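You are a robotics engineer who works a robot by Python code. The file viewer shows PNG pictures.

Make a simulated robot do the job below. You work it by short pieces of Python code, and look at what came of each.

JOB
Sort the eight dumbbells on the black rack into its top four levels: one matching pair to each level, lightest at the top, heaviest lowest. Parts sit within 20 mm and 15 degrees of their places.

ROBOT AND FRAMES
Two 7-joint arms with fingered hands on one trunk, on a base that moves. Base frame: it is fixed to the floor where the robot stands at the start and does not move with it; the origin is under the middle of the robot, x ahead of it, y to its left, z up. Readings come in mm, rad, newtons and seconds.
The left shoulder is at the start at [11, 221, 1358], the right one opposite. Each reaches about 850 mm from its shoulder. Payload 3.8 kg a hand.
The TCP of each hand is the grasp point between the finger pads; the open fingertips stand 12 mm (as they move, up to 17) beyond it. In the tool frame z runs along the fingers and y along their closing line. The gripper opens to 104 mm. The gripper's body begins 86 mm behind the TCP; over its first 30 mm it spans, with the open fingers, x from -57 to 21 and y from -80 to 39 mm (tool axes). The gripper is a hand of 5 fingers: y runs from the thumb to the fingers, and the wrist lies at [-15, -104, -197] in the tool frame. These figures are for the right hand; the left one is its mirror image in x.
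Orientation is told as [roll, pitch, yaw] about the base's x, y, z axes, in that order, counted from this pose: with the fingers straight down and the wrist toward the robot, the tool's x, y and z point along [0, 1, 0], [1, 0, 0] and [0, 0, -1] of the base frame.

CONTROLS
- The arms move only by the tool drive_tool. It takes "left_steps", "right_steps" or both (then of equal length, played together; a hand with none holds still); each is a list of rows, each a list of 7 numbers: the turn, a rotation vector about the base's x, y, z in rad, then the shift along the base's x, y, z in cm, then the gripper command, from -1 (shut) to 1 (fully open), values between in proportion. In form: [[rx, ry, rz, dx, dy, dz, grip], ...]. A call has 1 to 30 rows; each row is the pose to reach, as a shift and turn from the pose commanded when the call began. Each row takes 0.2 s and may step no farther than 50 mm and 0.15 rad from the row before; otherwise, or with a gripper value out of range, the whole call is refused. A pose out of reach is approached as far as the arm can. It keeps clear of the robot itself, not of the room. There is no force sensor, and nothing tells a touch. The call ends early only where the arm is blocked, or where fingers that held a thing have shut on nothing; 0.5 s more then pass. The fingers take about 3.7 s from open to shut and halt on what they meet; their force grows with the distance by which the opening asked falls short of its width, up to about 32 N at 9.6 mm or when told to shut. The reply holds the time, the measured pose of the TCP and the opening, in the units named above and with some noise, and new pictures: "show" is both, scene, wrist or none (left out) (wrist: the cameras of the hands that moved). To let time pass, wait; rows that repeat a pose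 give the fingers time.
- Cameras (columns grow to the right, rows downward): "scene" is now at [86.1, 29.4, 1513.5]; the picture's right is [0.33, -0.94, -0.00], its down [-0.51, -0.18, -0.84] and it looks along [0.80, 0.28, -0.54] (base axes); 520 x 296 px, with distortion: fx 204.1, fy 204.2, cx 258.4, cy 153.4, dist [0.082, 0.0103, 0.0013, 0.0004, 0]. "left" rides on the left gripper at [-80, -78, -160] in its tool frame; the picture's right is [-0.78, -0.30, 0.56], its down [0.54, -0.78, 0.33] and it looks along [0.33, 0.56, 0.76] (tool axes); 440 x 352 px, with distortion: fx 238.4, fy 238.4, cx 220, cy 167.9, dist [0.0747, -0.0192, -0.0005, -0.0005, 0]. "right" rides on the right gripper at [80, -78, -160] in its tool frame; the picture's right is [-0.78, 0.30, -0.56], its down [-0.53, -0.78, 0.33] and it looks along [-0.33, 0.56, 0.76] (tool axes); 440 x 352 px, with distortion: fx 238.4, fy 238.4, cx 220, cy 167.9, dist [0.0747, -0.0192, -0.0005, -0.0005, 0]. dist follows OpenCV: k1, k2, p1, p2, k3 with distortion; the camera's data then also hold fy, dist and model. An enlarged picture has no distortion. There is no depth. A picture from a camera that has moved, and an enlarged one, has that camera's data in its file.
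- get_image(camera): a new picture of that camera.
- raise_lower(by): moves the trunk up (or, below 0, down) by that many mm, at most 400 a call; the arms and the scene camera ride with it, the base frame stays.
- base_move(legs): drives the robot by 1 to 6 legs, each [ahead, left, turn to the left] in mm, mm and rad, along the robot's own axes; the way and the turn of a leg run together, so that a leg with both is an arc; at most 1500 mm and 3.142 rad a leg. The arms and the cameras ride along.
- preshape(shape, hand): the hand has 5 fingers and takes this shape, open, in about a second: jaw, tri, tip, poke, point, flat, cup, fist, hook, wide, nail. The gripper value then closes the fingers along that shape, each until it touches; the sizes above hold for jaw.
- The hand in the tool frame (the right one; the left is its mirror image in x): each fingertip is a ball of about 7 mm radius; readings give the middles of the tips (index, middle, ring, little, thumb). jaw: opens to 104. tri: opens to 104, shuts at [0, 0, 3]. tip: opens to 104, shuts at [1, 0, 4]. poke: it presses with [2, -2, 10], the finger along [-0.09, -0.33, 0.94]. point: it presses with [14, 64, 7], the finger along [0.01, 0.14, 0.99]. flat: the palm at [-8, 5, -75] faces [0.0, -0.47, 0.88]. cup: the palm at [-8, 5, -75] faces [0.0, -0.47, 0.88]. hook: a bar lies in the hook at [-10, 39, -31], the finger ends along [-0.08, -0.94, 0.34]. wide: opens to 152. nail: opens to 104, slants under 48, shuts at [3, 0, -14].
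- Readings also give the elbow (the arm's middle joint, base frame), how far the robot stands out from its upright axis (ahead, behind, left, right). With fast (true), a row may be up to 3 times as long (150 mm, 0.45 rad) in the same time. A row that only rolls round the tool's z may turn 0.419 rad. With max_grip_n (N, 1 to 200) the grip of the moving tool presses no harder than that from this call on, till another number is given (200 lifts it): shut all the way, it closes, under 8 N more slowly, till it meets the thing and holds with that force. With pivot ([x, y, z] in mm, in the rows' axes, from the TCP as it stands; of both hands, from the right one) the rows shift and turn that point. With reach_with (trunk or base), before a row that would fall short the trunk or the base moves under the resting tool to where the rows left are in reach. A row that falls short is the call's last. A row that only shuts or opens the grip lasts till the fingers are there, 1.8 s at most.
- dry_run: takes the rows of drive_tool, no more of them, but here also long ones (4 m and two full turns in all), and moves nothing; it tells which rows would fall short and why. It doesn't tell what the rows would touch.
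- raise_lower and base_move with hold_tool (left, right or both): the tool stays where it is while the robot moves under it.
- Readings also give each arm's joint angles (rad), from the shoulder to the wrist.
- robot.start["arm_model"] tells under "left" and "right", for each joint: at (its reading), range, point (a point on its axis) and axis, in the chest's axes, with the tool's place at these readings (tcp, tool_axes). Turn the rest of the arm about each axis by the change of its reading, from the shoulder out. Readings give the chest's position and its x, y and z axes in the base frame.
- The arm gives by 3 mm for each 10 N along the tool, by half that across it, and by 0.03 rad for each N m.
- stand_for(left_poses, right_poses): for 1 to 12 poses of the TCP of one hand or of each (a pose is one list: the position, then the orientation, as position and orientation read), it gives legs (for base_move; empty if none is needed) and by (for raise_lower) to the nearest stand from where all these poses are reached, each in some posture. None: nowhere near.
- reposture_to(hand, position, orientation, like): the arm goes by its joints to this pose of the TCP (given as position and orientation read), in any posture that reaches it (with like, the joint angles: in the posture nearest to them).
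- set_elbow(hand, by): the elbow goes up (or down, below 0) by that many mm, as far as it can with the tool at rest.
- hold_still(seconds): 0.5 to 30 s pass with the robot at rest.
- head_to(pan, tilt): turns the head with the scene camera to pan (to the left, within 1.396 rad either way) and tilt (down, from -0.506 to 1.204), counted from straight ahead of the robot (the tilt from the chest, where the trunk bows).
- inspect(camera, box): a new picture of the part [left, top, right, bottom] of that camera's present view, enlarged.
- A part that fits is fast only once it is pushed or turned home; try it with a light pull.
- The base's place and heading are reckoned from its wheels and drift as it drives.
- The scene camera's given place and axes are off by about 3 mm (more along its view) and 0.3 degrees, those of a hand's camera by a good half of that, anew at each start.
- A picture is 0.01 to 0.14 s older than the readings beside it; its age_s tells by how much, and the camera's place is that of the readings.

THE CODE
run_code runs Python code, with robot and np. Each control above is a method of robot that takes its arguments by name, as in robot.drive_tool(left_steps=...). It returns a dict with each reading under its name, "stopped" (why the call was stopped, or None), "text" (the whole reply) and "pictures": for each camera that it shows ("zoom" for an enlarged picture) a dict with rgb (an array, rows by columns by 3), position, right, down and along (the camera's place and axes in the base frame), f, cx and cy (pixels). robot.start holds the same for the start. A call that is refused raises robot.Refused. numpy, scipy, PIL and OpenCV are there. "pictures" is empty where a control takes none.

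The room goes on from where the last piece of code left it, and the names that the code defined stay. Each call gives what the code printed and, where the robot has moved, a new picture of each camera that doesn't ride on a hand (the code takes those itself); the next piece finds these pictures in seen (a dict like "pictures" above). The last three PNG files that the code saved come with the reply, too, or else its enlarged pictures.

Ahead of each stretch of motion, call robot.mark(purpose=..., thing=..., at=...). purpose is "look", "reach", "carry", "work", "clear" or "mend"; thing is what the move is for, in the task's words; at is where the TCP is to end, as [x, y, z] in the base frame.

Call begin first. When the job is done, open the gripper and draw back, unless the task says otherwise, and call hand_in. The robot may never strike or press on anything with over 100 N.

Request:
begin()

```text
The code runs in /workdir/runs/start0.
time: 0.0
left_position: [505.0, 359.3, 1493.4]
left_orientation: [0.0, 0.002, 0.003]
left_opening: 103.4
left_shape: jaw
left_fingertips: [[-5.8, 57.7, 3.0], [10.2, 58.8, 3.7], [28.1, 59.4, -0.4], [43.1, 57.5, -18.8], [0.0, -59.3, 2.4]]
left_joint angles: [-0.49, 2.243, 0.983, 1.272, 1.897, -1.426, 0.272]
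left_elbow: [122.2, 432.2, 1526.2]
right_position: [411.1, -128.9, 1492.2]
right_orientation: [0.001, -0.001, 0.0]
right_opening: 103.7
right_shape: jaw
right_fingertips: [[6.3, 57.7, 2.5], [-10.4, 58.6, 3.9], [-28.0, 58.8, 0.2], [-43.5, 56.7, -19.1], [-0.4, -58.6, 2.2]]
right_joint angles: [2.128, 0.707, -1.208, 1.716, -1.599, 1.88, -2.15]
right_elbow: [207.9, -393.4, 1491.7]
trunk travel left (down, up): [-428.0, 29.0]
robot x, y, heading: [1.6, -2.4, 0.003]
stands out: [581.0, 316.0, 505.0, 465.0]
chest position: [-28.7, -0.7, 1358.7]
chest axes: [[1.0, 0.0, -0.0031], [0.0, 1.0, 0.0], [0.0031, 0.0, 1.0]]
head pan, tilt: [0.333, 0.565]
at 0 s; pictures: scene
```

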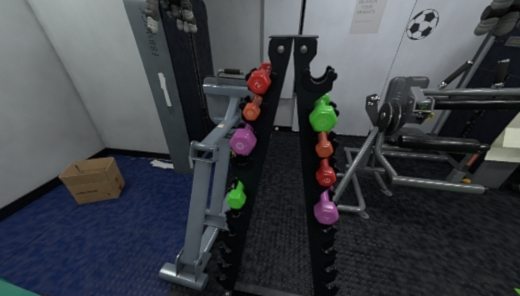

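```python
print(robot.start.keys())
import json
for k,v in robot.start.items():
    if k not in('pictures','text'): print(k, v)
p=robot.start['pictures']['scene']
print({k:v for k,v in p.items() if k!='rgb'})
from PIL import Image
r=robot.inspect(camera='scene', box=[200,20,370,160])
z=r['pictures']['zoom']; print({k:v for k,v in z.items() if k!='rgb'}, z['rgb'].shape)
Image.fromarray(z['rgb']).save('a.png')
r=robot.inspect(camera='scene', box=[200,130,370,290])
z2=r['pictures']['zoom']
Image.fromarray(z2['rgb']).save('b.png')
print(r['text'])
```

```text
dict_keys(['stopped', 'text', 'time', 'left_position', 'left_orientation', 'left_opening', 'left_shape', 'left_fingertips', 'left_joint angles', 'left_elbow', 'right_position', 'right_orientation', 'right_opening', 'right_shape', 'right_fingertips', 'right_joint angles', 'right_elbow', 'trunk travel left (down, up)', 'robot x, y, heading', 'stands out', 'chest position', 'chest axes', 'head pan, tilt', 'pictures', 'arm_model'])
stopped None
time 0.0
left_position [505.0, 359.3, 1493.4]
left_orientation [0.0, 0.002, 0.003]
left_opening 103.4
left_shape jaw
left_fingertips [[-5.8, 57.7, 3.0], [10.2, 58.8, 3.7], [28.1, 59.4, -0.4], [43.1, 57.5, -18.8], [0.0, -59.3, 2.4]]
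left_joint angles [-0.49, 2.243, 0.983, 1.272, 1.897, -1.426, 0.272]
left_elbow [122.2, 432.2, 1526.2]
right_position [411.1, -128.9, 1492.2]
right_orientation [0.001, -0.001, 0.0]
right_opening 103.7
right_shape jaw
right_fingertips [[6.3, 57.7, 2.5], [-10.4, 58.6, 3.9], [-28.0, 58.8, 0.2], [-43.5, 56.7, -19.1], [-0.4, -58.6, 2.2]]
right_joint angles [2.128, 0.707, -1.208, 1.716, -1.599, 1.88, -2.15]
right_elbow [207.9, -393.4, 1491.7]
trunk travel left (down, up) [-428.0, 29.0]
robot x, y, heading [1.6, -2.4, 0.003]
stands out [581.0, 316.0, 505.0, 465.0]
chest position [-28.7, -0.7, 1358.7]
chest axes [[1.0, 0.0, -0.0031], [0.0, 1.0, 0.0], [0.0031, 0.0, 1.0]]
head pan, tilt [0.333, 0.565]
arm_model {'left': {'at': [-0.48956, 2.2424, 0.98192, 1.27304, 1.89682, -1.42506, 0.27227], 'range': [[-1.15192, 2.96706], [-0.40143, 2.56563], [-2.56563, 2.56563], [0.03491, 2.51327], [-2.86234, 2.86234], [-2.00713, 2.00713], [-3.00197, 3.00197]], 'point': [[39.8, 152.0, 0.3], [39.8, 221.0, 0.3], [65.4, 289.6, 48.4], [148.7, 434.3, 169.9], [239.0, 433.1, 231.1], [427.9, 374.0, 333.8], [461.2, 374.0, 290.0]], 'axis': [[0.0, -1.0, 0.0], [0.8826, 0.0, -0.4701], [-0.2925, -0.7828, -0.5493], [0.5295, 0.3457, -0.7747], [-0.8471, 0.265, -0.4607], [-0.2132, -0.9634, -0.1622], [-0.6046, -0.0003, 0.7965]], 'slides': [False, False, False, False, False, False, False], 'tcp': [533.1, 359.1, 137.0], 'tool_axes': [[-0.0011, 1.0, -0.0004], [1.0, 0.0011, 0.0035], [0.0035, -0.0004, -1.0]]}, 'right': {'at': [2.12773, 0.70703, -1.20812, 1.71566, -1.5982, 1.87989, -2.14937], 'range': [[-1.15192, 2.96706], [-0.40143, 2.56563], [-2.56563, 2.56563], [0.03491, 2.51327], [-2.86234, 2.86234], [-2.00713, 2.00713], [-3.00197, 3.00197]], 'point': [[39.8, -152.1, 0.3], [39.8, -221.2, 0.2], [96.3, -278.1, 35.5], [237.9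, -389.8, 136.0], [282.5, -322.1, 209.0], [334.1, -144.3, 333.4], [367.3, -144.3, 289.6]], 'axis': [[0.0, -1.0, 0.0], [0.5287, 0.0, -0.8488], [0.6453, -0.6496, 0.402], [-0.6899, -0.2698, 0.6717], [0.2313, 0.7972, 0.5577], [-0.6668, 0.5473, -0.5058], [0.6045, 0.0003, -0.7966]], 'slides': [False, False, False, False, False, False, False], 'tcp': [439.2, -129.3, 136.5], 'tool_axes': [[0.0002, 1.0, 0.0005], [1.0, -0.0002, 0.0034], [0.0034, 0.0005, -1.0]]}}
{'position': array([  86.1,   29.4, 1513.5]), 'right': array([ 0.3279, -0.9447, -0.001 ]), 'down': array([-0.5083, -0.1756, -0.8431]), 'along': array([ 0.7963,  0.2769, -0.5377]), 'f': 204.1, 'cx': 258.4, 'cy': 153.4, 'fy': 204.2, 'dist': array([0.082 , 0.0103, 0.0013, 0.0004, 0.    ]), 'model': 'radial', 'age_s': 0.032}
{'position': array([  86.1,   29.4, 1513.5]), 'right': array([ 0.3279, -0.9447, -0.001 ]), 'down': array([-0.5083, -0.1756, -0.8431]), 'along': array([ 0.7963,  0.2769, -0.5377]), 'f': 444.3, 'cx': 204.5, 'cy': 280.8, 'age_s': 0.032} (295, 520, 3)
1.91 times; it has an f, cx and cy of its own
at 0 s; pictures: a.png, b.png
```

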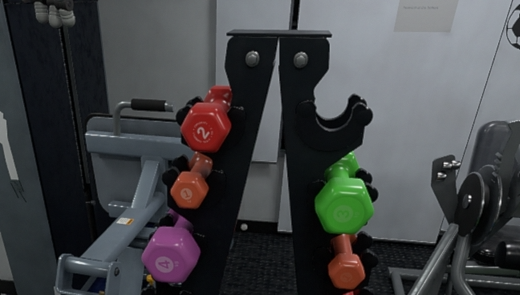

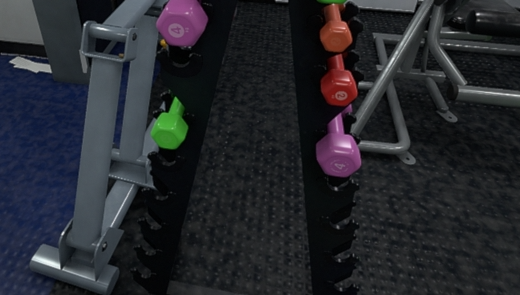

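```python
import cv2
def zoom(box,cam='scene'):
    r=robot.inspect(camera=cam, box=box)
    return r['pictures']['zoom']
def save(ims,name,cols=2,s=1):
    ims=[i['rgb'] if isinstance(i,dict) else i for i in ims]
    h=max(i.shape[0] for i in ims); w=max(i.shape[1] for i in ims)
    rows=(len(ims)+cols-1)//cols
    out=np.zeros((rows*h,cols*w,3),np.uint8)
    for k,i in enumerate(ims):
        out[(k//cols)*h:(k//cols)*h+i.shape[0],(k%cols)*w:(k%cols)*w+i.shape[1]]=i
    if s!=1: out=cv2.resize(out,None,fx=s,fy=s,interpolation=cv2.INTER_CUBIC)
    Image.fromarray(out).save(name)
def gam(z,g=0.55):
    a=z['rgb'] if isinstance(z,dict) else z
    return (255*(a/255.)**g).astype(np.uint8)
Z0=[]
for cx,cy in [(258,75),(320,80),(248,120),(325,125),(240,160),(325,165),(235,200),(325,210)]:
    Z0.append(zoom([cx-43,cy-25,cx+43,cy+25]))
save([gam(z) for z in Z0[:4]],'a.png',s=1.5)
save([gam(z) for z in Z0[4:]],'b.png',s=1.5)
for z in Z0: print(z['f'],z['cx'],z['cy'],z['rgb'].shape)
```

```text
1243.7 262.6 618.0 (295, 520, 3)
1219.5 -99.3 577.5 (295, 520, 3)
1213.6 321.0 344.9 (295, 520, 3)
1213.6 -128.1 315.3 (295, 520, 3)
1207.7 367.6 108.8 (295, 520, 3)
1209.6 -126.9 79.4 (295, 520, 3)
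1221.4 398.4 -128.0 (295, 520, 3)
1215.5 -127.3 -182.9 (295, 520, 3)
at 0 s; pictures: a.png, b.png
```

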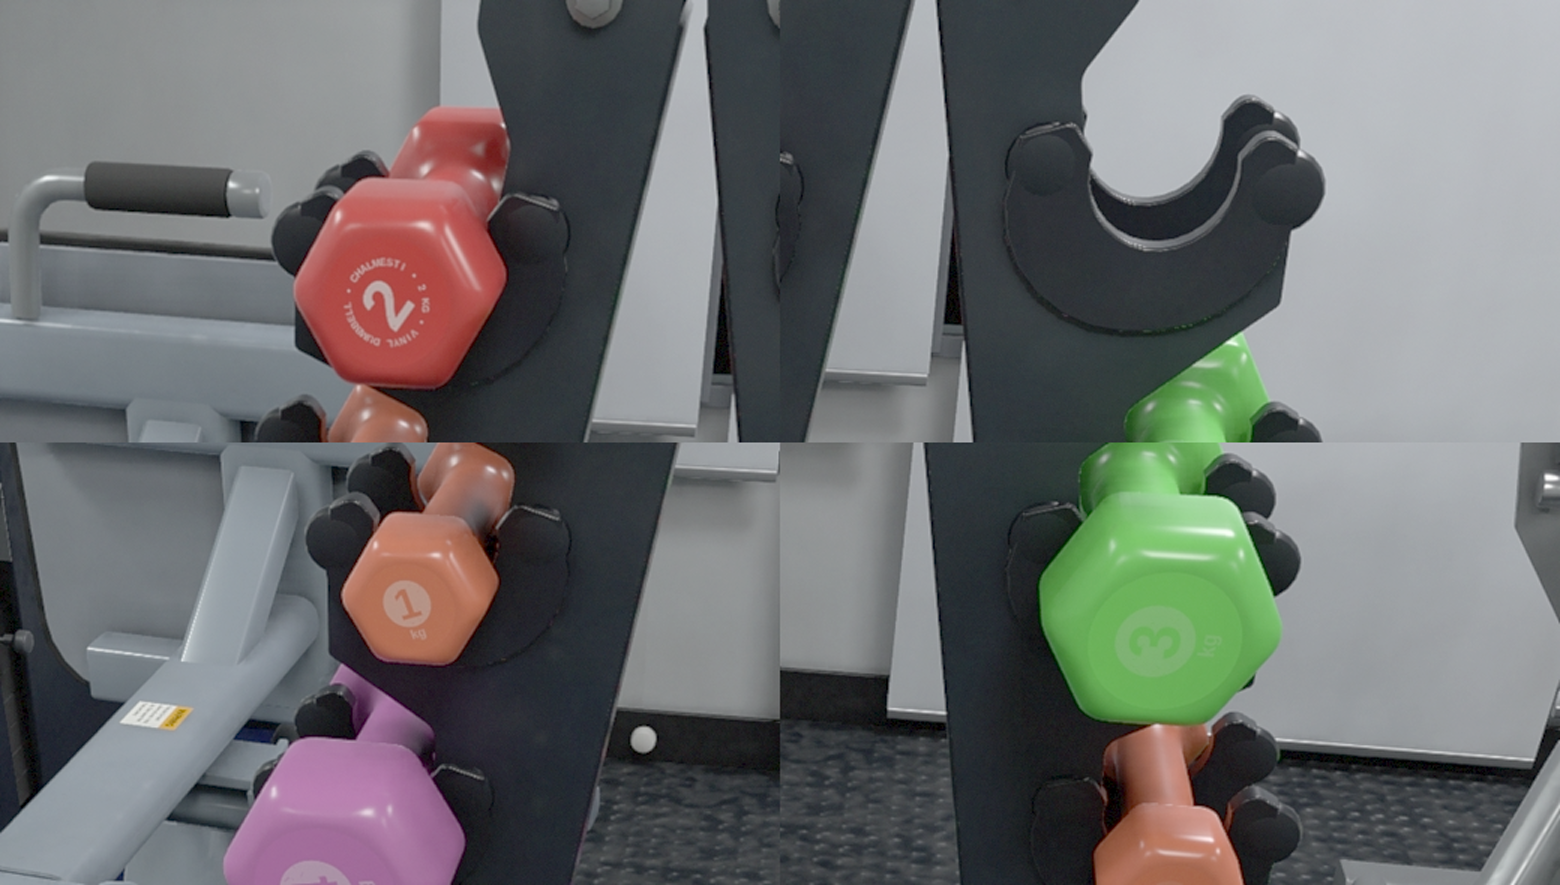

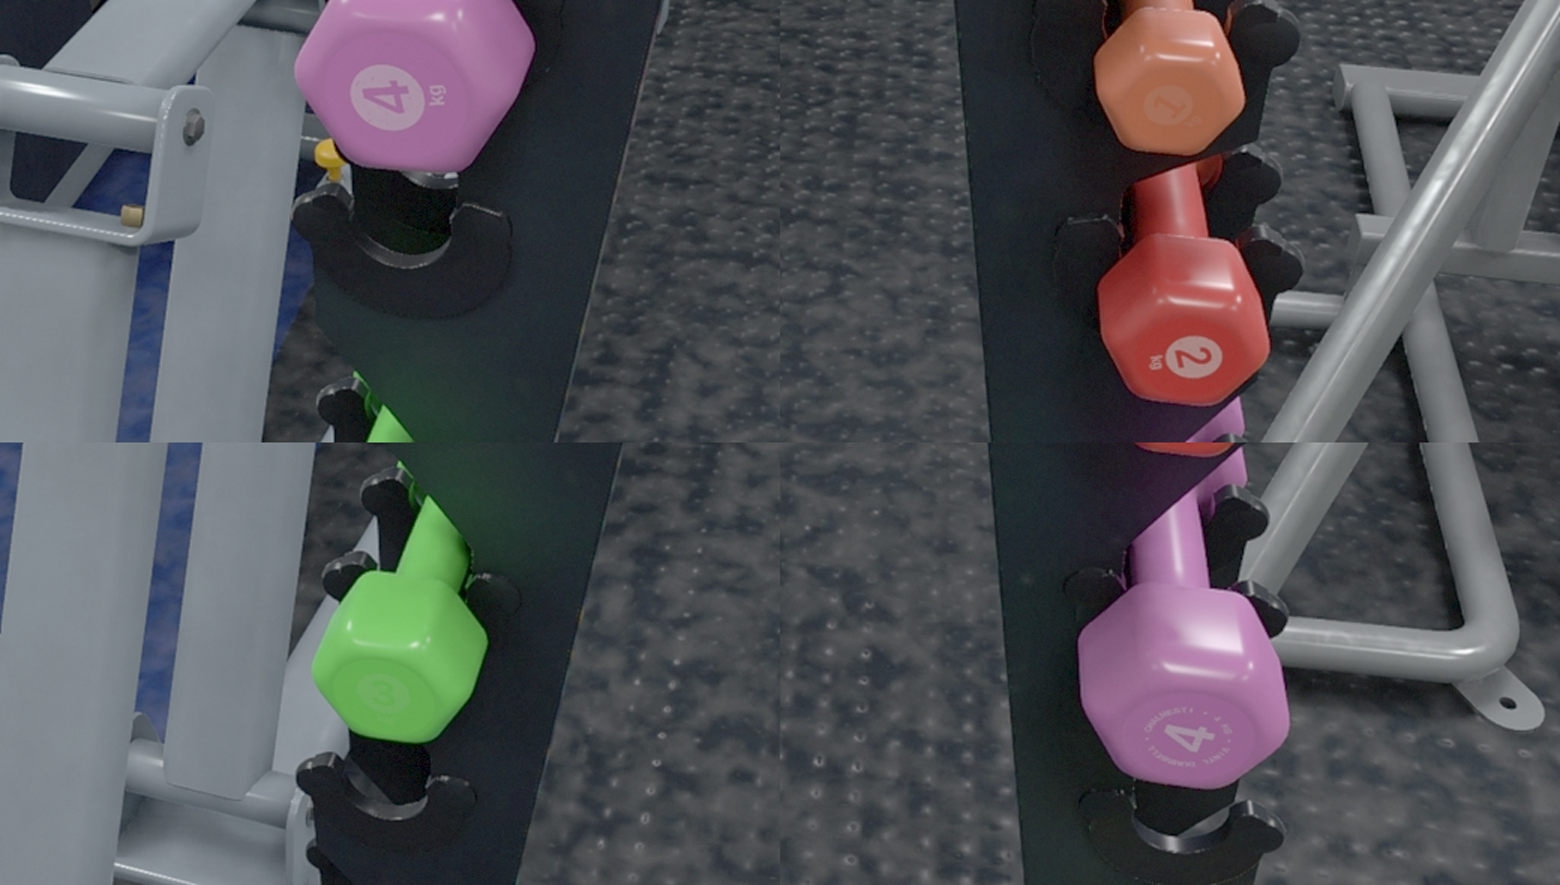

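```python
L0=robot.get_image(camera='left')['pictures']['left']
R0=robot.get_image(camera='right')['pictures']['right']
S0=robot.get_image(camera='scene')['pictures']['scene']
save([gam(L0,.7),gam(R0,.7)],'a.png',s=2)
save([gam(S0,.6)],'b.png',cols=1,s=3)
for p in (L0,R0): print({k:v for k,v in p.items() if k!='rgb'})
```

```text
{'position': array([ 427. ,  280.4, 1653.4]), 'right': array([-0.2954, -0.776 , -0.5573]), 'down': array([-0.7761,  0.5351, -0.3336]), 'along': array([ 0.557 ,  0.334 , -0.7603]), 'f': 238.4, 'cx': 220.0, 'cy': 167.9, 'fy': 238.4, 'dist': array([ 0.0747, -0.0192, -0.0005, -0.0005,  0.    ]), 'model': 'radial', 'age_s': 0.032}
{'position': array([ 333.8,  -48.1, 1652.8]), 'right': array([ 0.2963, -0.7758,  0.5571]), 'down': array([-0.7757, -0.5357, -0.3335]), 'along': array([ 0.5572, -0.3334, -0.7605]), 'f': 238.4, 'cx': 220.0, 'cy': 167.9, 'fy': 238.4, 'dist': array([ 0.0747, -0.0192, -0.0005, -0.0005,  0.    ]), 'model': 'radial', 'age_s': 0.021}
at 0 s; pictures: a.png, b.png
```

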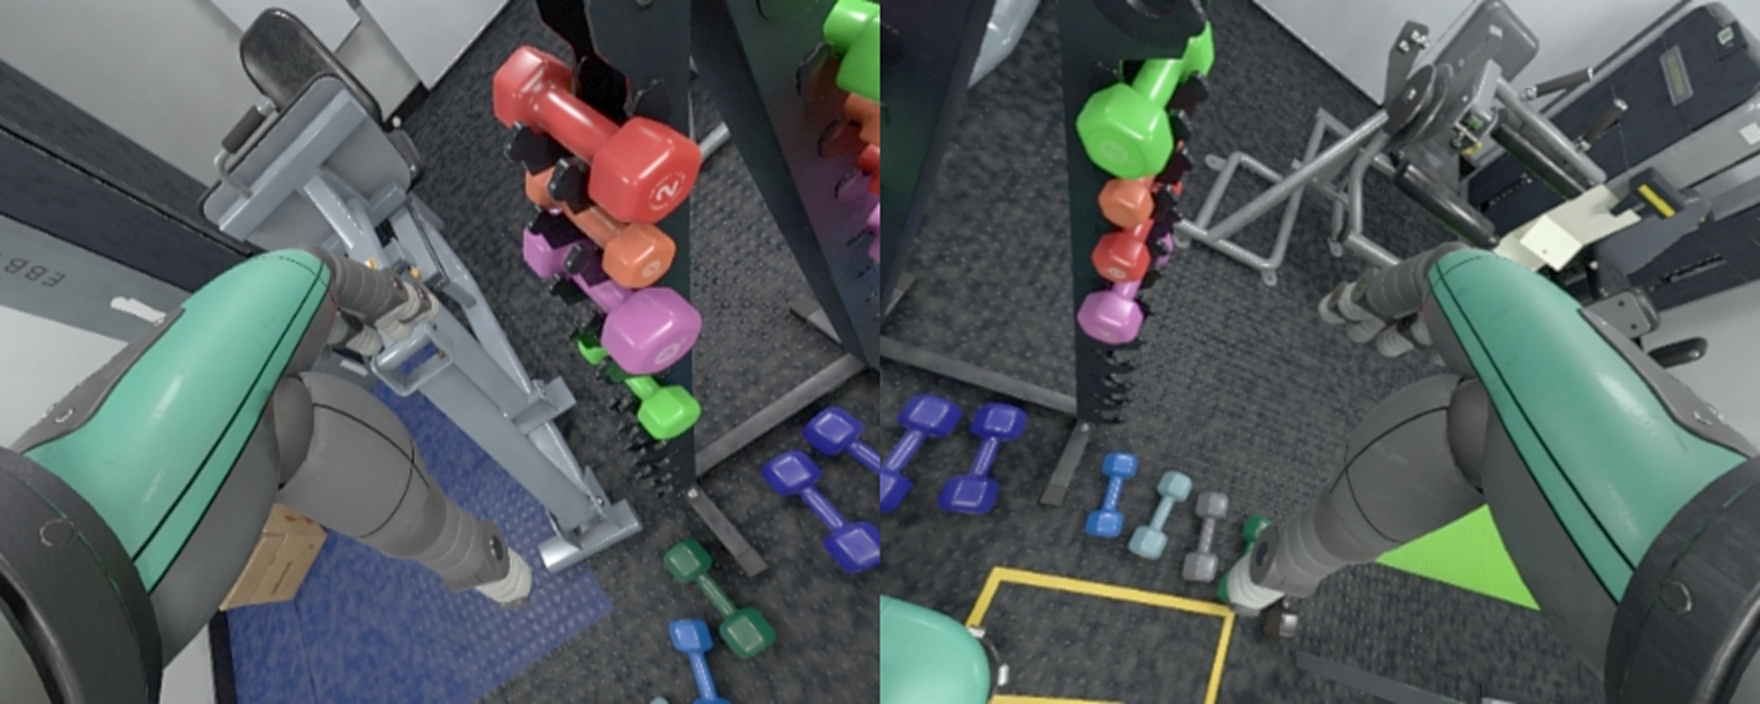

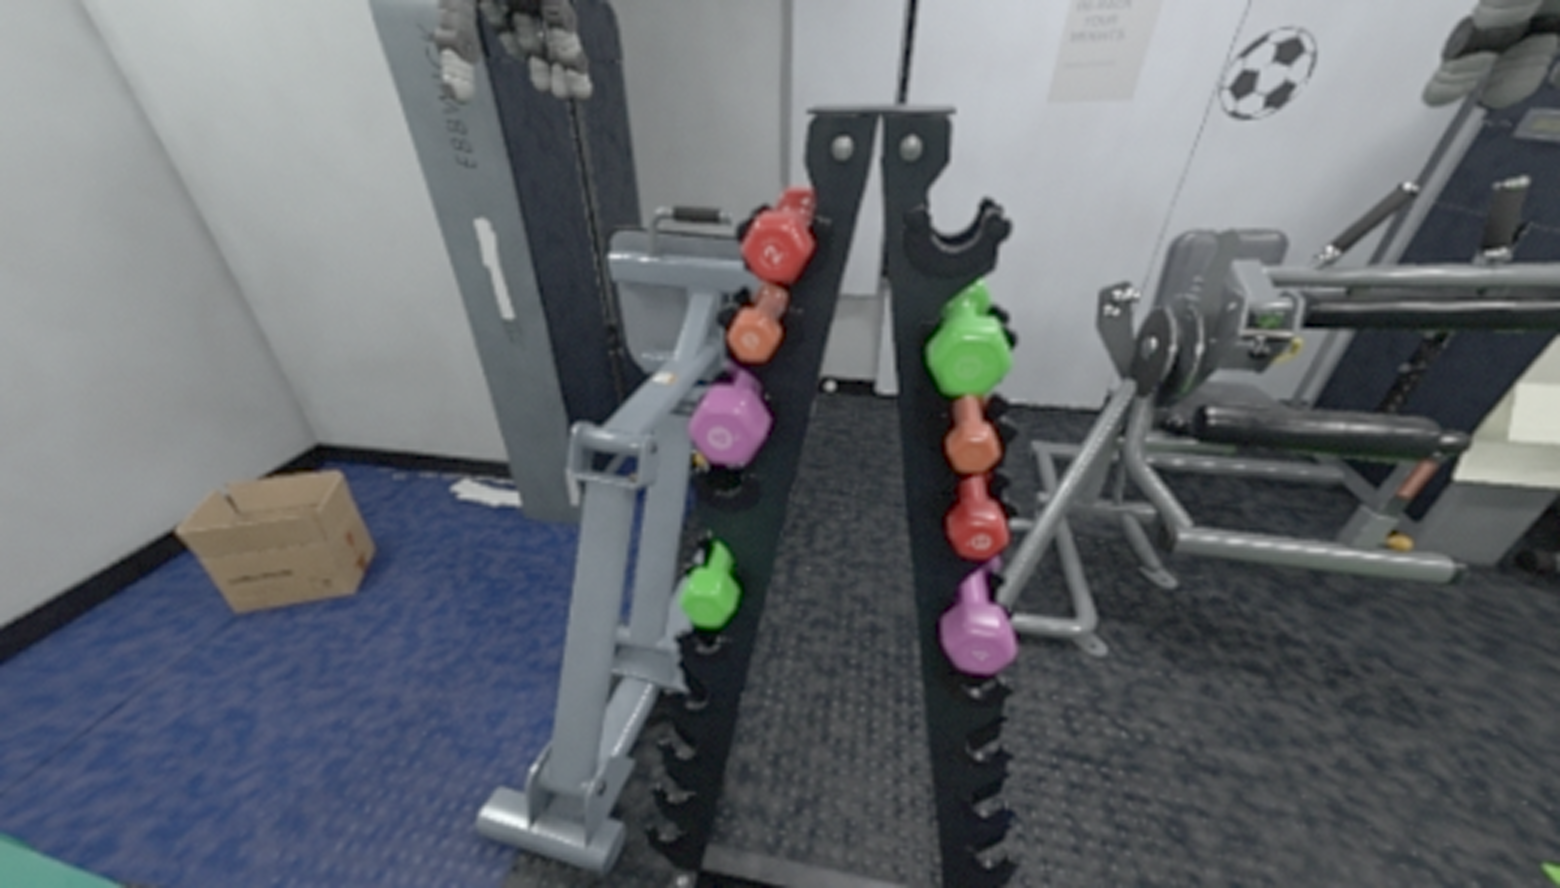

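```python
ZL1=zoom([230,0,370,120],'left'); ZL2=zoom([240,70,380,190],'left'); ZL3=zoom([260,140,380,250],'left')
ZR1=zoom([70,0,200,100],'right'); ZR2=zoom([70,70,190,180],'right')
save([gam(ZL1),gam(ZL2)],'a.png',s=2)
save([gam(ZR1),gam(ZR2)],'b.png',s=2)
ZL4=zoom([330,0,440,140],'left')
save([gam(ZL3),gam(ZL4)],'c.png',s=2)
print(ZL1['rgb'].shape)
```

```text
(351, 440, 3)
at 0 s; pictures: a.png, b.png, c.png
```

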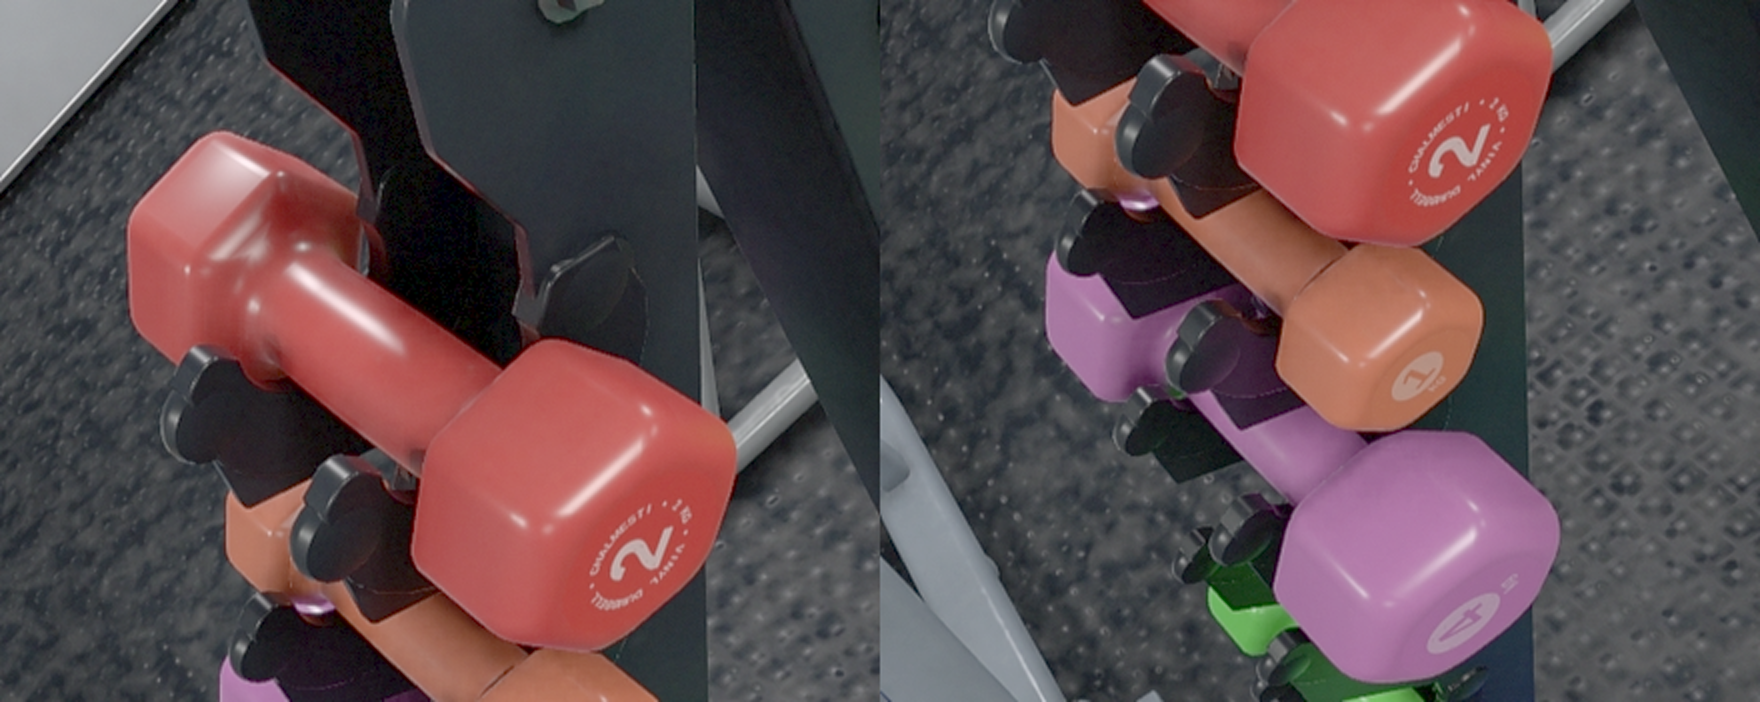

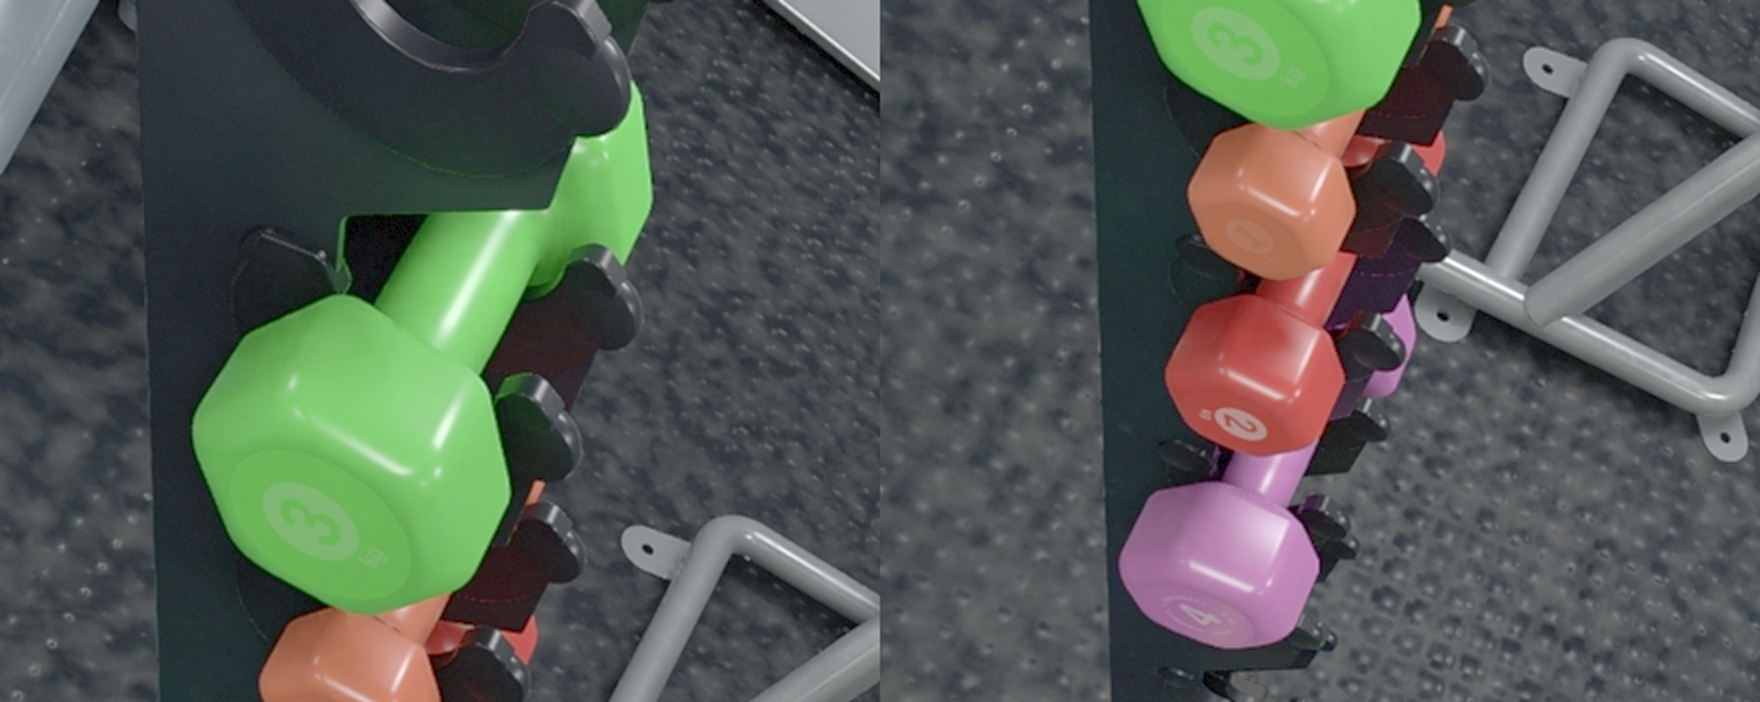

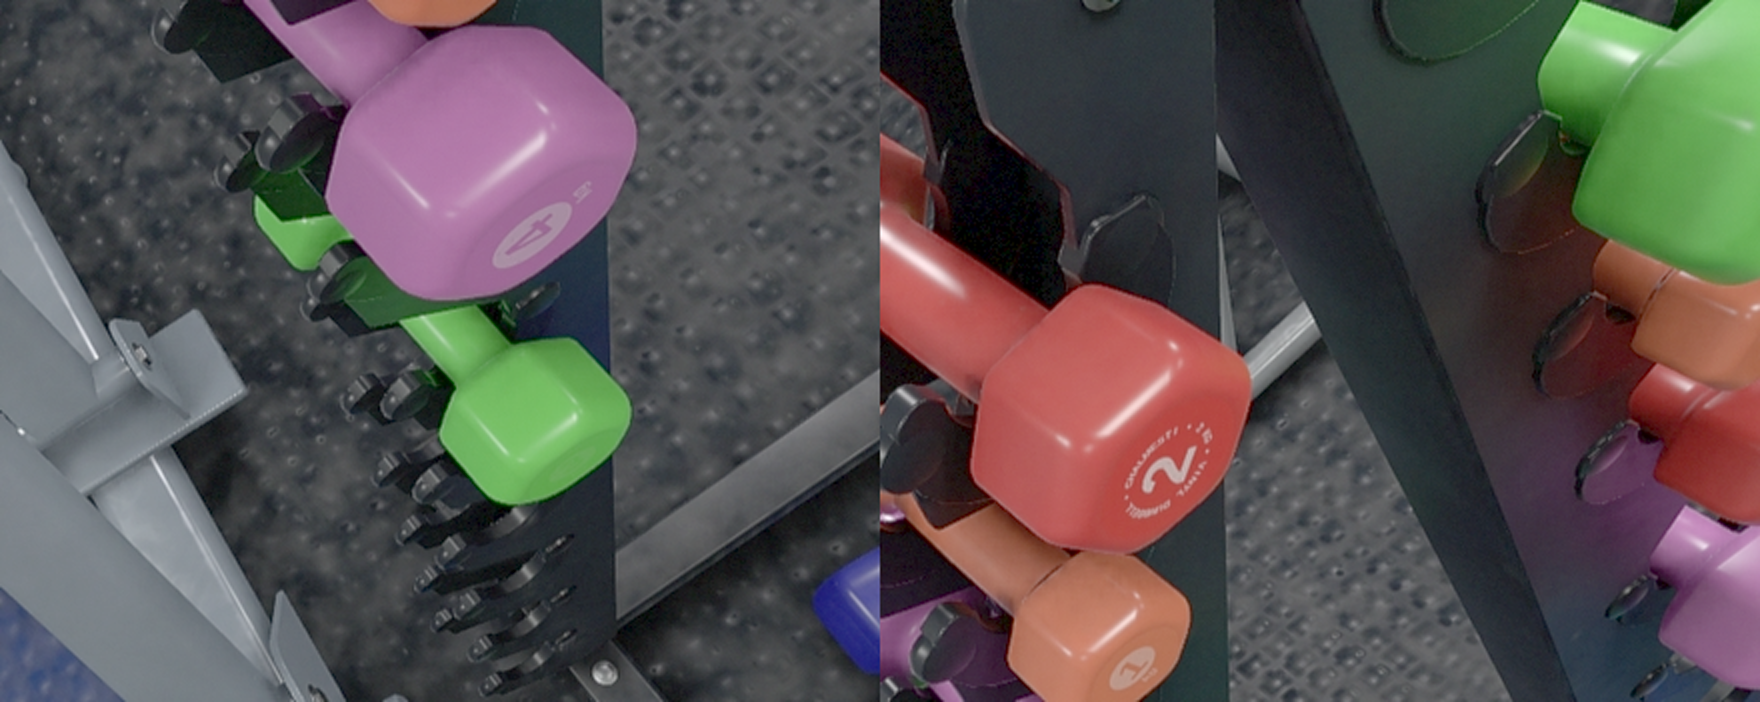

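```python
np.set_printoptions(precision=1,suppress=True,linewidth=160)
def ray(p,u,v):
    if 'dist' in p:
        K=np.array([[p['f'],0,p['cx']],[0,p['fy'],p['cy']],[0,0,1.]])
        x,y=cv2.undistortPoints(np.array([[[u,v]]],float),K,np.array(p['dist']))[0,0]
    else: x,y=(u-p['cx'])/p['f'],(v-p['cy'])/p['f']
    d=p['right']*x+p['down']*y+p['along']
    return np.array(p['position'],float),d/np.linalg.norm(d)
def proj(p,X):
    X=np.atleast_2d(X)-p['position']
    z=X@p['along']; x=X@p['right']/z; y=X@p['down']/z
    if 'dist' in p:
        k1,k2,p1,p2,k3=p['dist']; r2=x*x+y*y; k=1+k1*r2+k2*r2**2+k3*r2**3
        x,y=x*k+2*p1*x*y+p2*(r2+2*x*x),y*k+p1*(r2+2*y*y)+2*p2*x*y
    return np.stack([x*p['f']+p['cx'],y*p.get('fy',p['f'])+p['cy']],1)
def tri(*obs):
    A=np.zeros((3,3));b=np.zeros(3);rs=[]
    for p,u,v in obs:
        o,d=ray(p,u,v);M=np.eye(3)-np.outer(d,d);A+=M;b+=M@o;rs.append((o,M))
    X=np.linalg.solve(A,b)
    return X,max(np.linalg.norm(M@(X-o)) for o,M in rs)
def P(p,u,v,s): return (p,(u+.5)/s-.5,(v+.5)/s-.5)
lab={
'L1':[P(Z0[0],388,303,1.5),P(ZL1,641,558,2)],
'L2':[P(Z0[2],407,604-442.5,1.5),P(ZL2,1417-880,376,2)],
'L3':[P(Z0[4],387,97,1.5),P(ZL2,1464-880,623,2)],
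'L5':[P(Z0[6],383,692-442.5,1.5),P(ZL3,577,463,2)],
'R2':[P(Z0[3],1155-780,641-442.5,1.5),P(ZR1,310,520,2)],
'R3':[P(Z0[5],1166-780,104,1.5),P(ZR2,1249-880,237,2)],
'R4':[P(Z0[5],1194-780,356,1.5),P(ZR2,1240-880,424,2)],
'R5':[P(Z0[7],1190-780,737-442.5,1.5),P(ZR2,1200-880,615,2)],
'knobR1':[P(Z0[1],1290-780,194,1.5),P(ZR1,587,92,2)],
'cornerR1':[P(Z0[1],1280-780,305,1.5),P(ZR1,550,207,2)],
'cornerL1':[P(Z0[0],296,349,1.5),P(ZL1,373,622,2)],
'cornerL2':[P(Z0[2],330,650-442.5,1.5),P(ZL2,1253-880,428,2)],
'headL':[P(Z0[0],479,35,1.5),P(ZL1,430,155,2)],
}
F={}
for k,o in lab.items():
    X,e=tri(*o);F[k]=X;print(k,X,round(e,1))
```

```text
L1 [ 628.4  221.4 1368.9] 1.8
L2 [ 636.3  248.7 1280.5] 1.0
L3 [ 606.7  274.8 1177.2] 0.6
L5 [607.2 312.1 906.5] 0.5
R2 [ 644.7   35.8 1278.6] 1.2
R3 [ 665.7   16.2 1173.6] 0.7
R4 [ 659.4  -10.9 1071.1] 1.1
R5 [651.4 -37.1 906.8] 1.1
knobR1 [ 710.6   31.  1384.5] 0.9
cornerR1 [ 712.9   28.2 1350.2] 1.4
cornerL1 [ 681.8  272.8 1337.2] 1.1
cornerL2 [ 672.7  294.2 1243.2] 0.4
headL [ 694.5  214.1 1434.9] 1.5
at 0 s; pictures: none, as the robot has not moved
```

```python
yaw=0.127; O=np.array([697.,150.,0])
def setrack(O_,yaw_):
    global O,yaw,A,B,Zv,RR
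    O=np.array(O_,float);yaw=yaw_
    A=np.array([np.cos(yaw),np.sin(yaw),0]);B=np.array([-np.sin(yaw),np.cos(yaw),0]);Zv=np.array([0,0,1.]);RR=np.stack([A,B,Zv],1)
setrack(O,yaw)
def W(p): return O+np.asarray(p,float)@RR.T
def K(X): return (np.asarray(X,float)-O)@RR
def rect(ps,a,b0,b1,z0,z1,s=3,g=.5,grid=20):
    bs=np.arange(b1,b0,-1/s);zs=np.arange(z1,z0,-1/s)
    bb,zz=np.meshgrid(bs,zs)
    X=W(np.stack([np.full(bb.size,a),bb.ravel(),zz.ravel()],1))
    acc=np.zeros(bb.shape+(3,));w=np.zeros(bb.shape)
    for p in ps:
        uv=proj(p,X).reshape(bb.shape+(2,)).astype(np.float32)
        h,wd=p['rgb'].shape[:2]
        m=(uv[...,0]>1)&(uv[...,0]<wd-2)&(uv[...,1]>1)&(uv[...,1]<h-2)
        acc+=cv2.remap(p['rgb'],uv[...,0],uv[...,1],cv2.INTER_CUBIC)*m[...,None];w+=m
    im=gam(acc/np.maximum(w,1)[...,None],g).copy()
    if grid:
        for b in range(int(np.ceil(b0/grid))*grid,int(b1)+1,grid):
            x=int(round((b1-b)*s))
            cv2.putText(im,str(b),(x-12,10),0,.35,(255,255,0),1)
            for z in range(int(np.ceil(z0/grid))*grid,int(z1)+1,grid):
                y=int(round((z1-z)*s)); cv2.circle(im,(x,y),1,(255,255,0),-1)
        for z in range(int(np.ceil(z0/grid))*grid,int(z1)+1,grid):
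            cv2.putText(im,str(z),(0,int((z1-z)*s)+4),0,.35,(255,255,0),1)
    return im
for k in F: print(k,K(F[k]))
ZS=[]
for cy in range(50,280,38):
    for cx in (250,322):
        ZS.append(zoom([cx-43,cy-25,cx+43,min(cy+25,296)]))
save([rect(ZS,0,-220,220,1150,1520,3)],'a.png',cols=1)
save([rect(ZS,0,-260,260,700,1200,2.5)],'b.png',cols=1)
save([rect([ZL1,ZL2,ZL3,ZL4],0,-120,220,1000,1520,2),rect([ZR1,ZR2],0,-220,20,1000,1520,2)],'c.png')
```

```text
L1 [ -59.    79.6 1368.9]
L2 [ -47.7  105.6 1280.5]
L3 [ -73.7  135.3 1177.2]
L5 [-68.6 172.2 906.5]
R2 [ -66.3 -106.7 1278.6]
R3 [ -48.  -128.8 1173.6]
R4 [ -57.6 -154.9 1071.1]
R5 [ -68.9 -179.8  906.8]
knobR1 [  -1.5 -119.8 1384.5]
cornerR1 [   0.4 -122.8 1350.2]
cornerL1 [   0.5  123.8 1337.2]
cornerL2 [  -5.8  146.1 1243.2]
headL [   5.6   63.9 1434.9]
at 0 s; pictures: a.png, b.png, c.png
```

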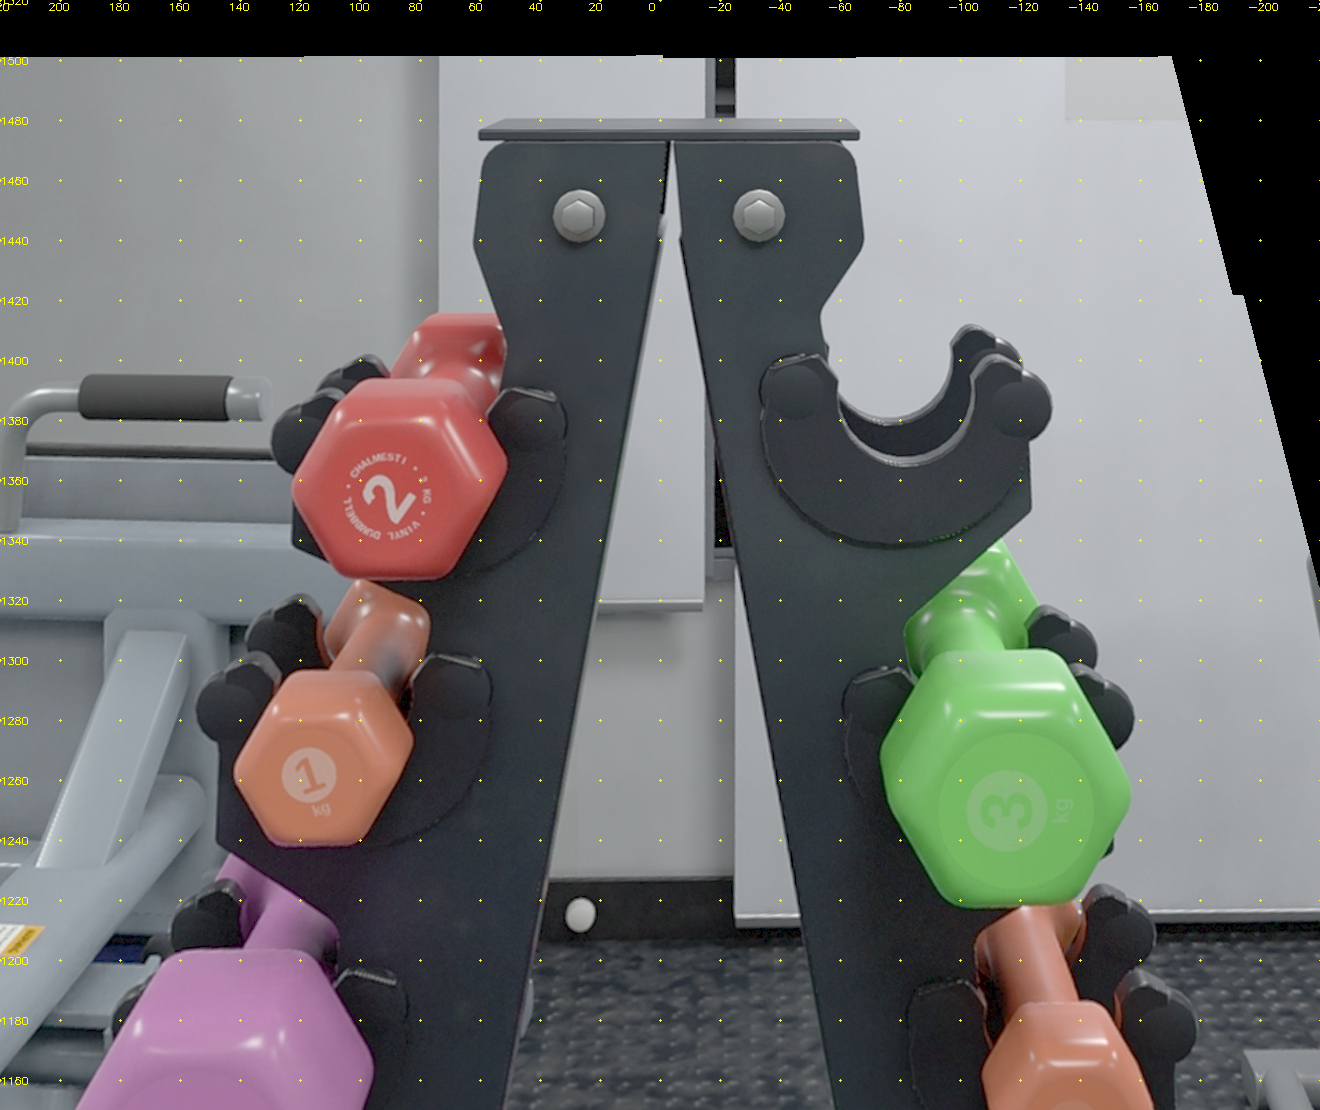

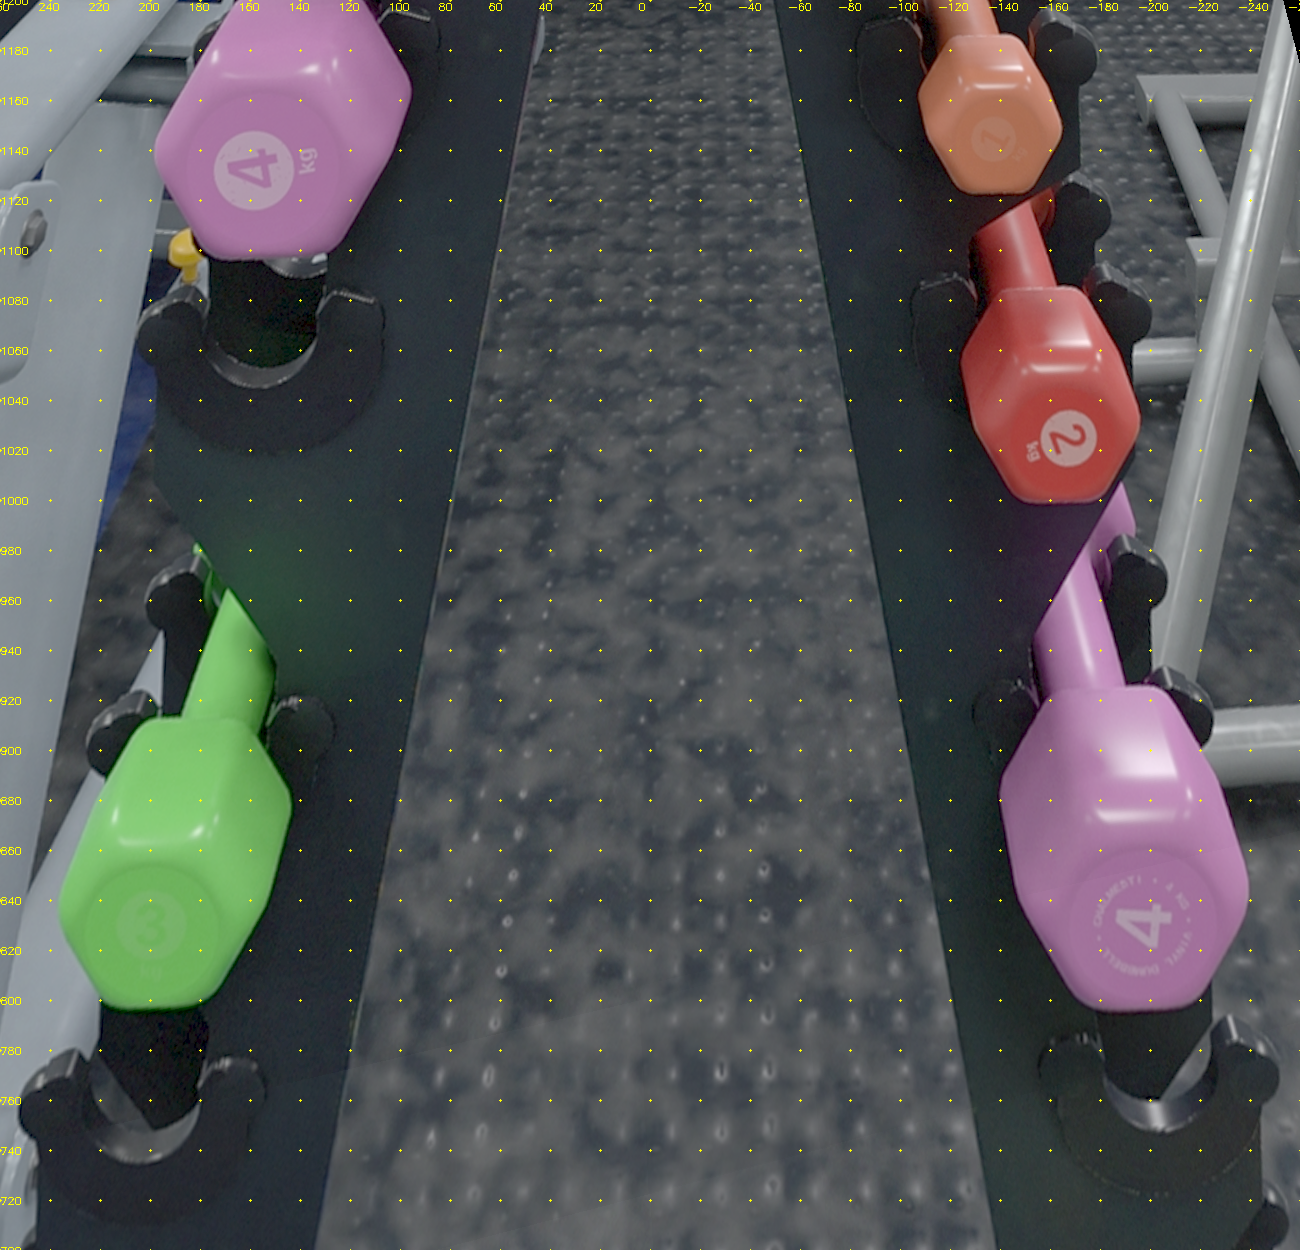

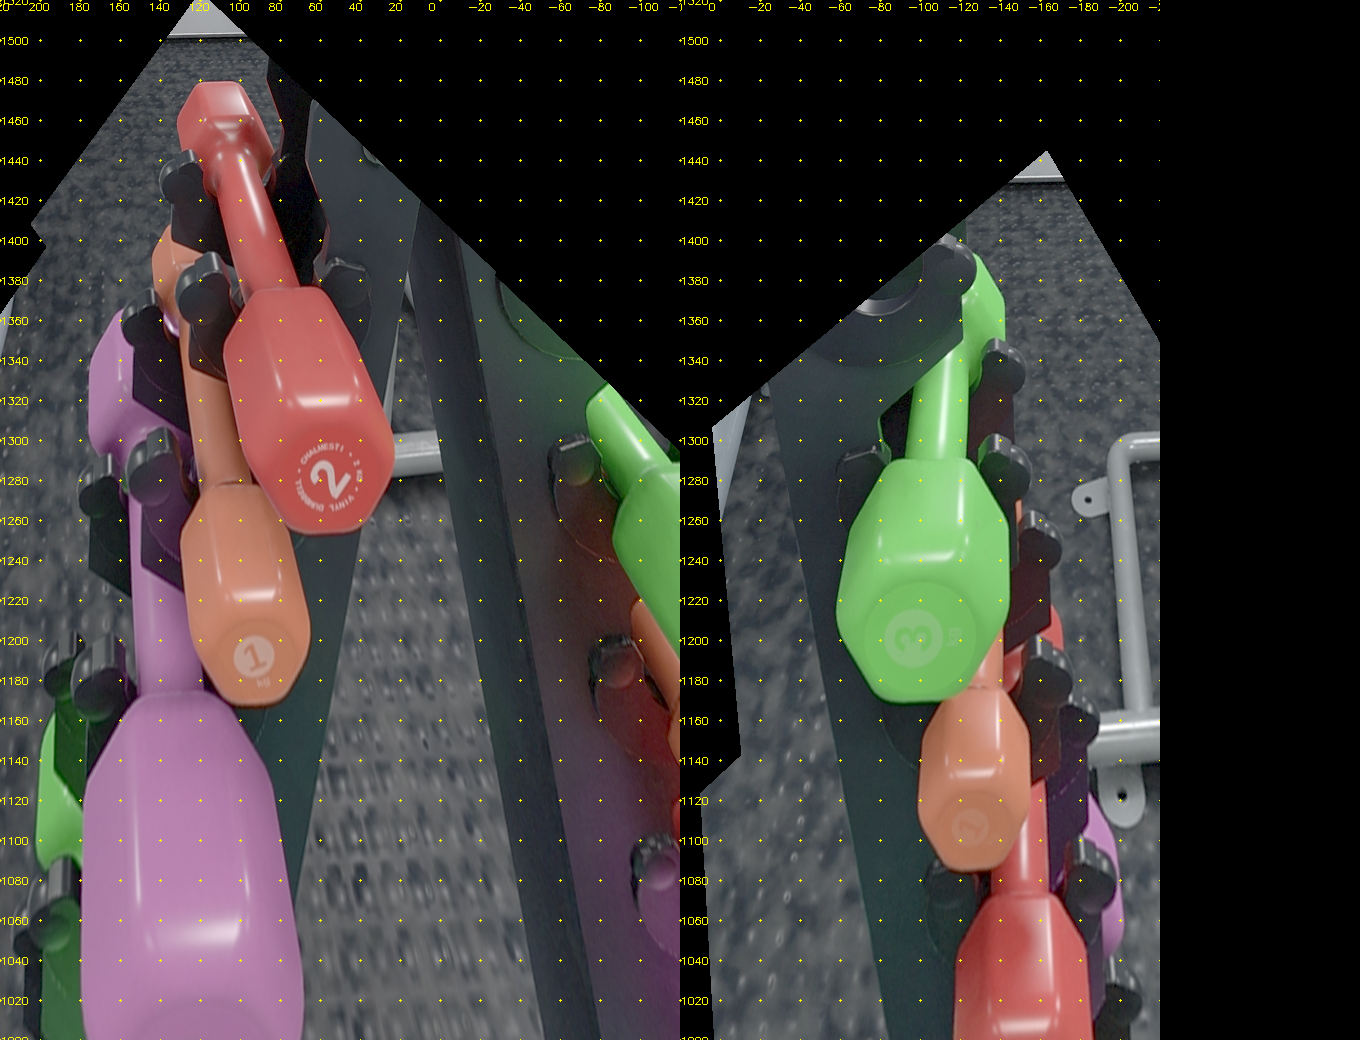

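```python
def floor(p,x0=-300,x1=1200,y0=-800,y1=1000,s=.45,z=0):
    xs=np.arange(x1,x0,-1/s);ys=np.arange(y1,y0,-1/s)
    yy,xx=np.meshgrid(ys,xs)
    X=np.stack([xx.ravel(),yy.ravel(),np.full(xx.size,z)],1)
    uv=proj(p,X)
    d=X-p['position']; c=(d@p['along'])/np.linalg.norm(d,axis=1); uv[c<.5]=-10
    uv=uv.reshape(xx.shape+(2,)).astype(np.float32)
    im=gam(cv2.remap(p['rgb'],uv[...,0],uv[...,1],cv2.INTER_CUBIC),.7).copy()
    for x in range(x0,x1+1,100):
        cv2.putText(im,str(x),(0,int((x1-x)*s)+4),0,.35,(255,255,0),1)
        for y in range(y0,y1+1,100):
            cv2.circle(im,(int((y1-y)*s),int((x1-x)*s)),1,(255,255,0),-1)
    for y in range(y0,y1+1,100): cv2.putText(im,str(y),(int((y1-y)*s)-12,10),0,.35,(255,255,0),1)
    return im
save([floor(L0),floor(R0)],'a.png')
save([floor(S0)],'b.png',cols=1)
help(robot)
```

```text
Help on Robot in module __main__ object:

class Robot(builtins.object)
 |  Methods defined here:
 |
 |  __getattr__(self, name)
 |
 |  __init__(self)
 |      Initialize self.  See help(type(self)) for accurate signature.
 |
 |  ----------------------------------------------------------------------
 |  Data descriptors defined here:
 |
 |  __dict__
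 |      dictionary for instance variables
 |
 |  __weakref__
 |      list of weak references to the object
 |
 |  ----------------------------------------------------------------------
 |  Data and other attributes defined here:
 |
 |  Refused = <class '__main__.Refused'>
at 0 s; pictures: a.png, b.png
```

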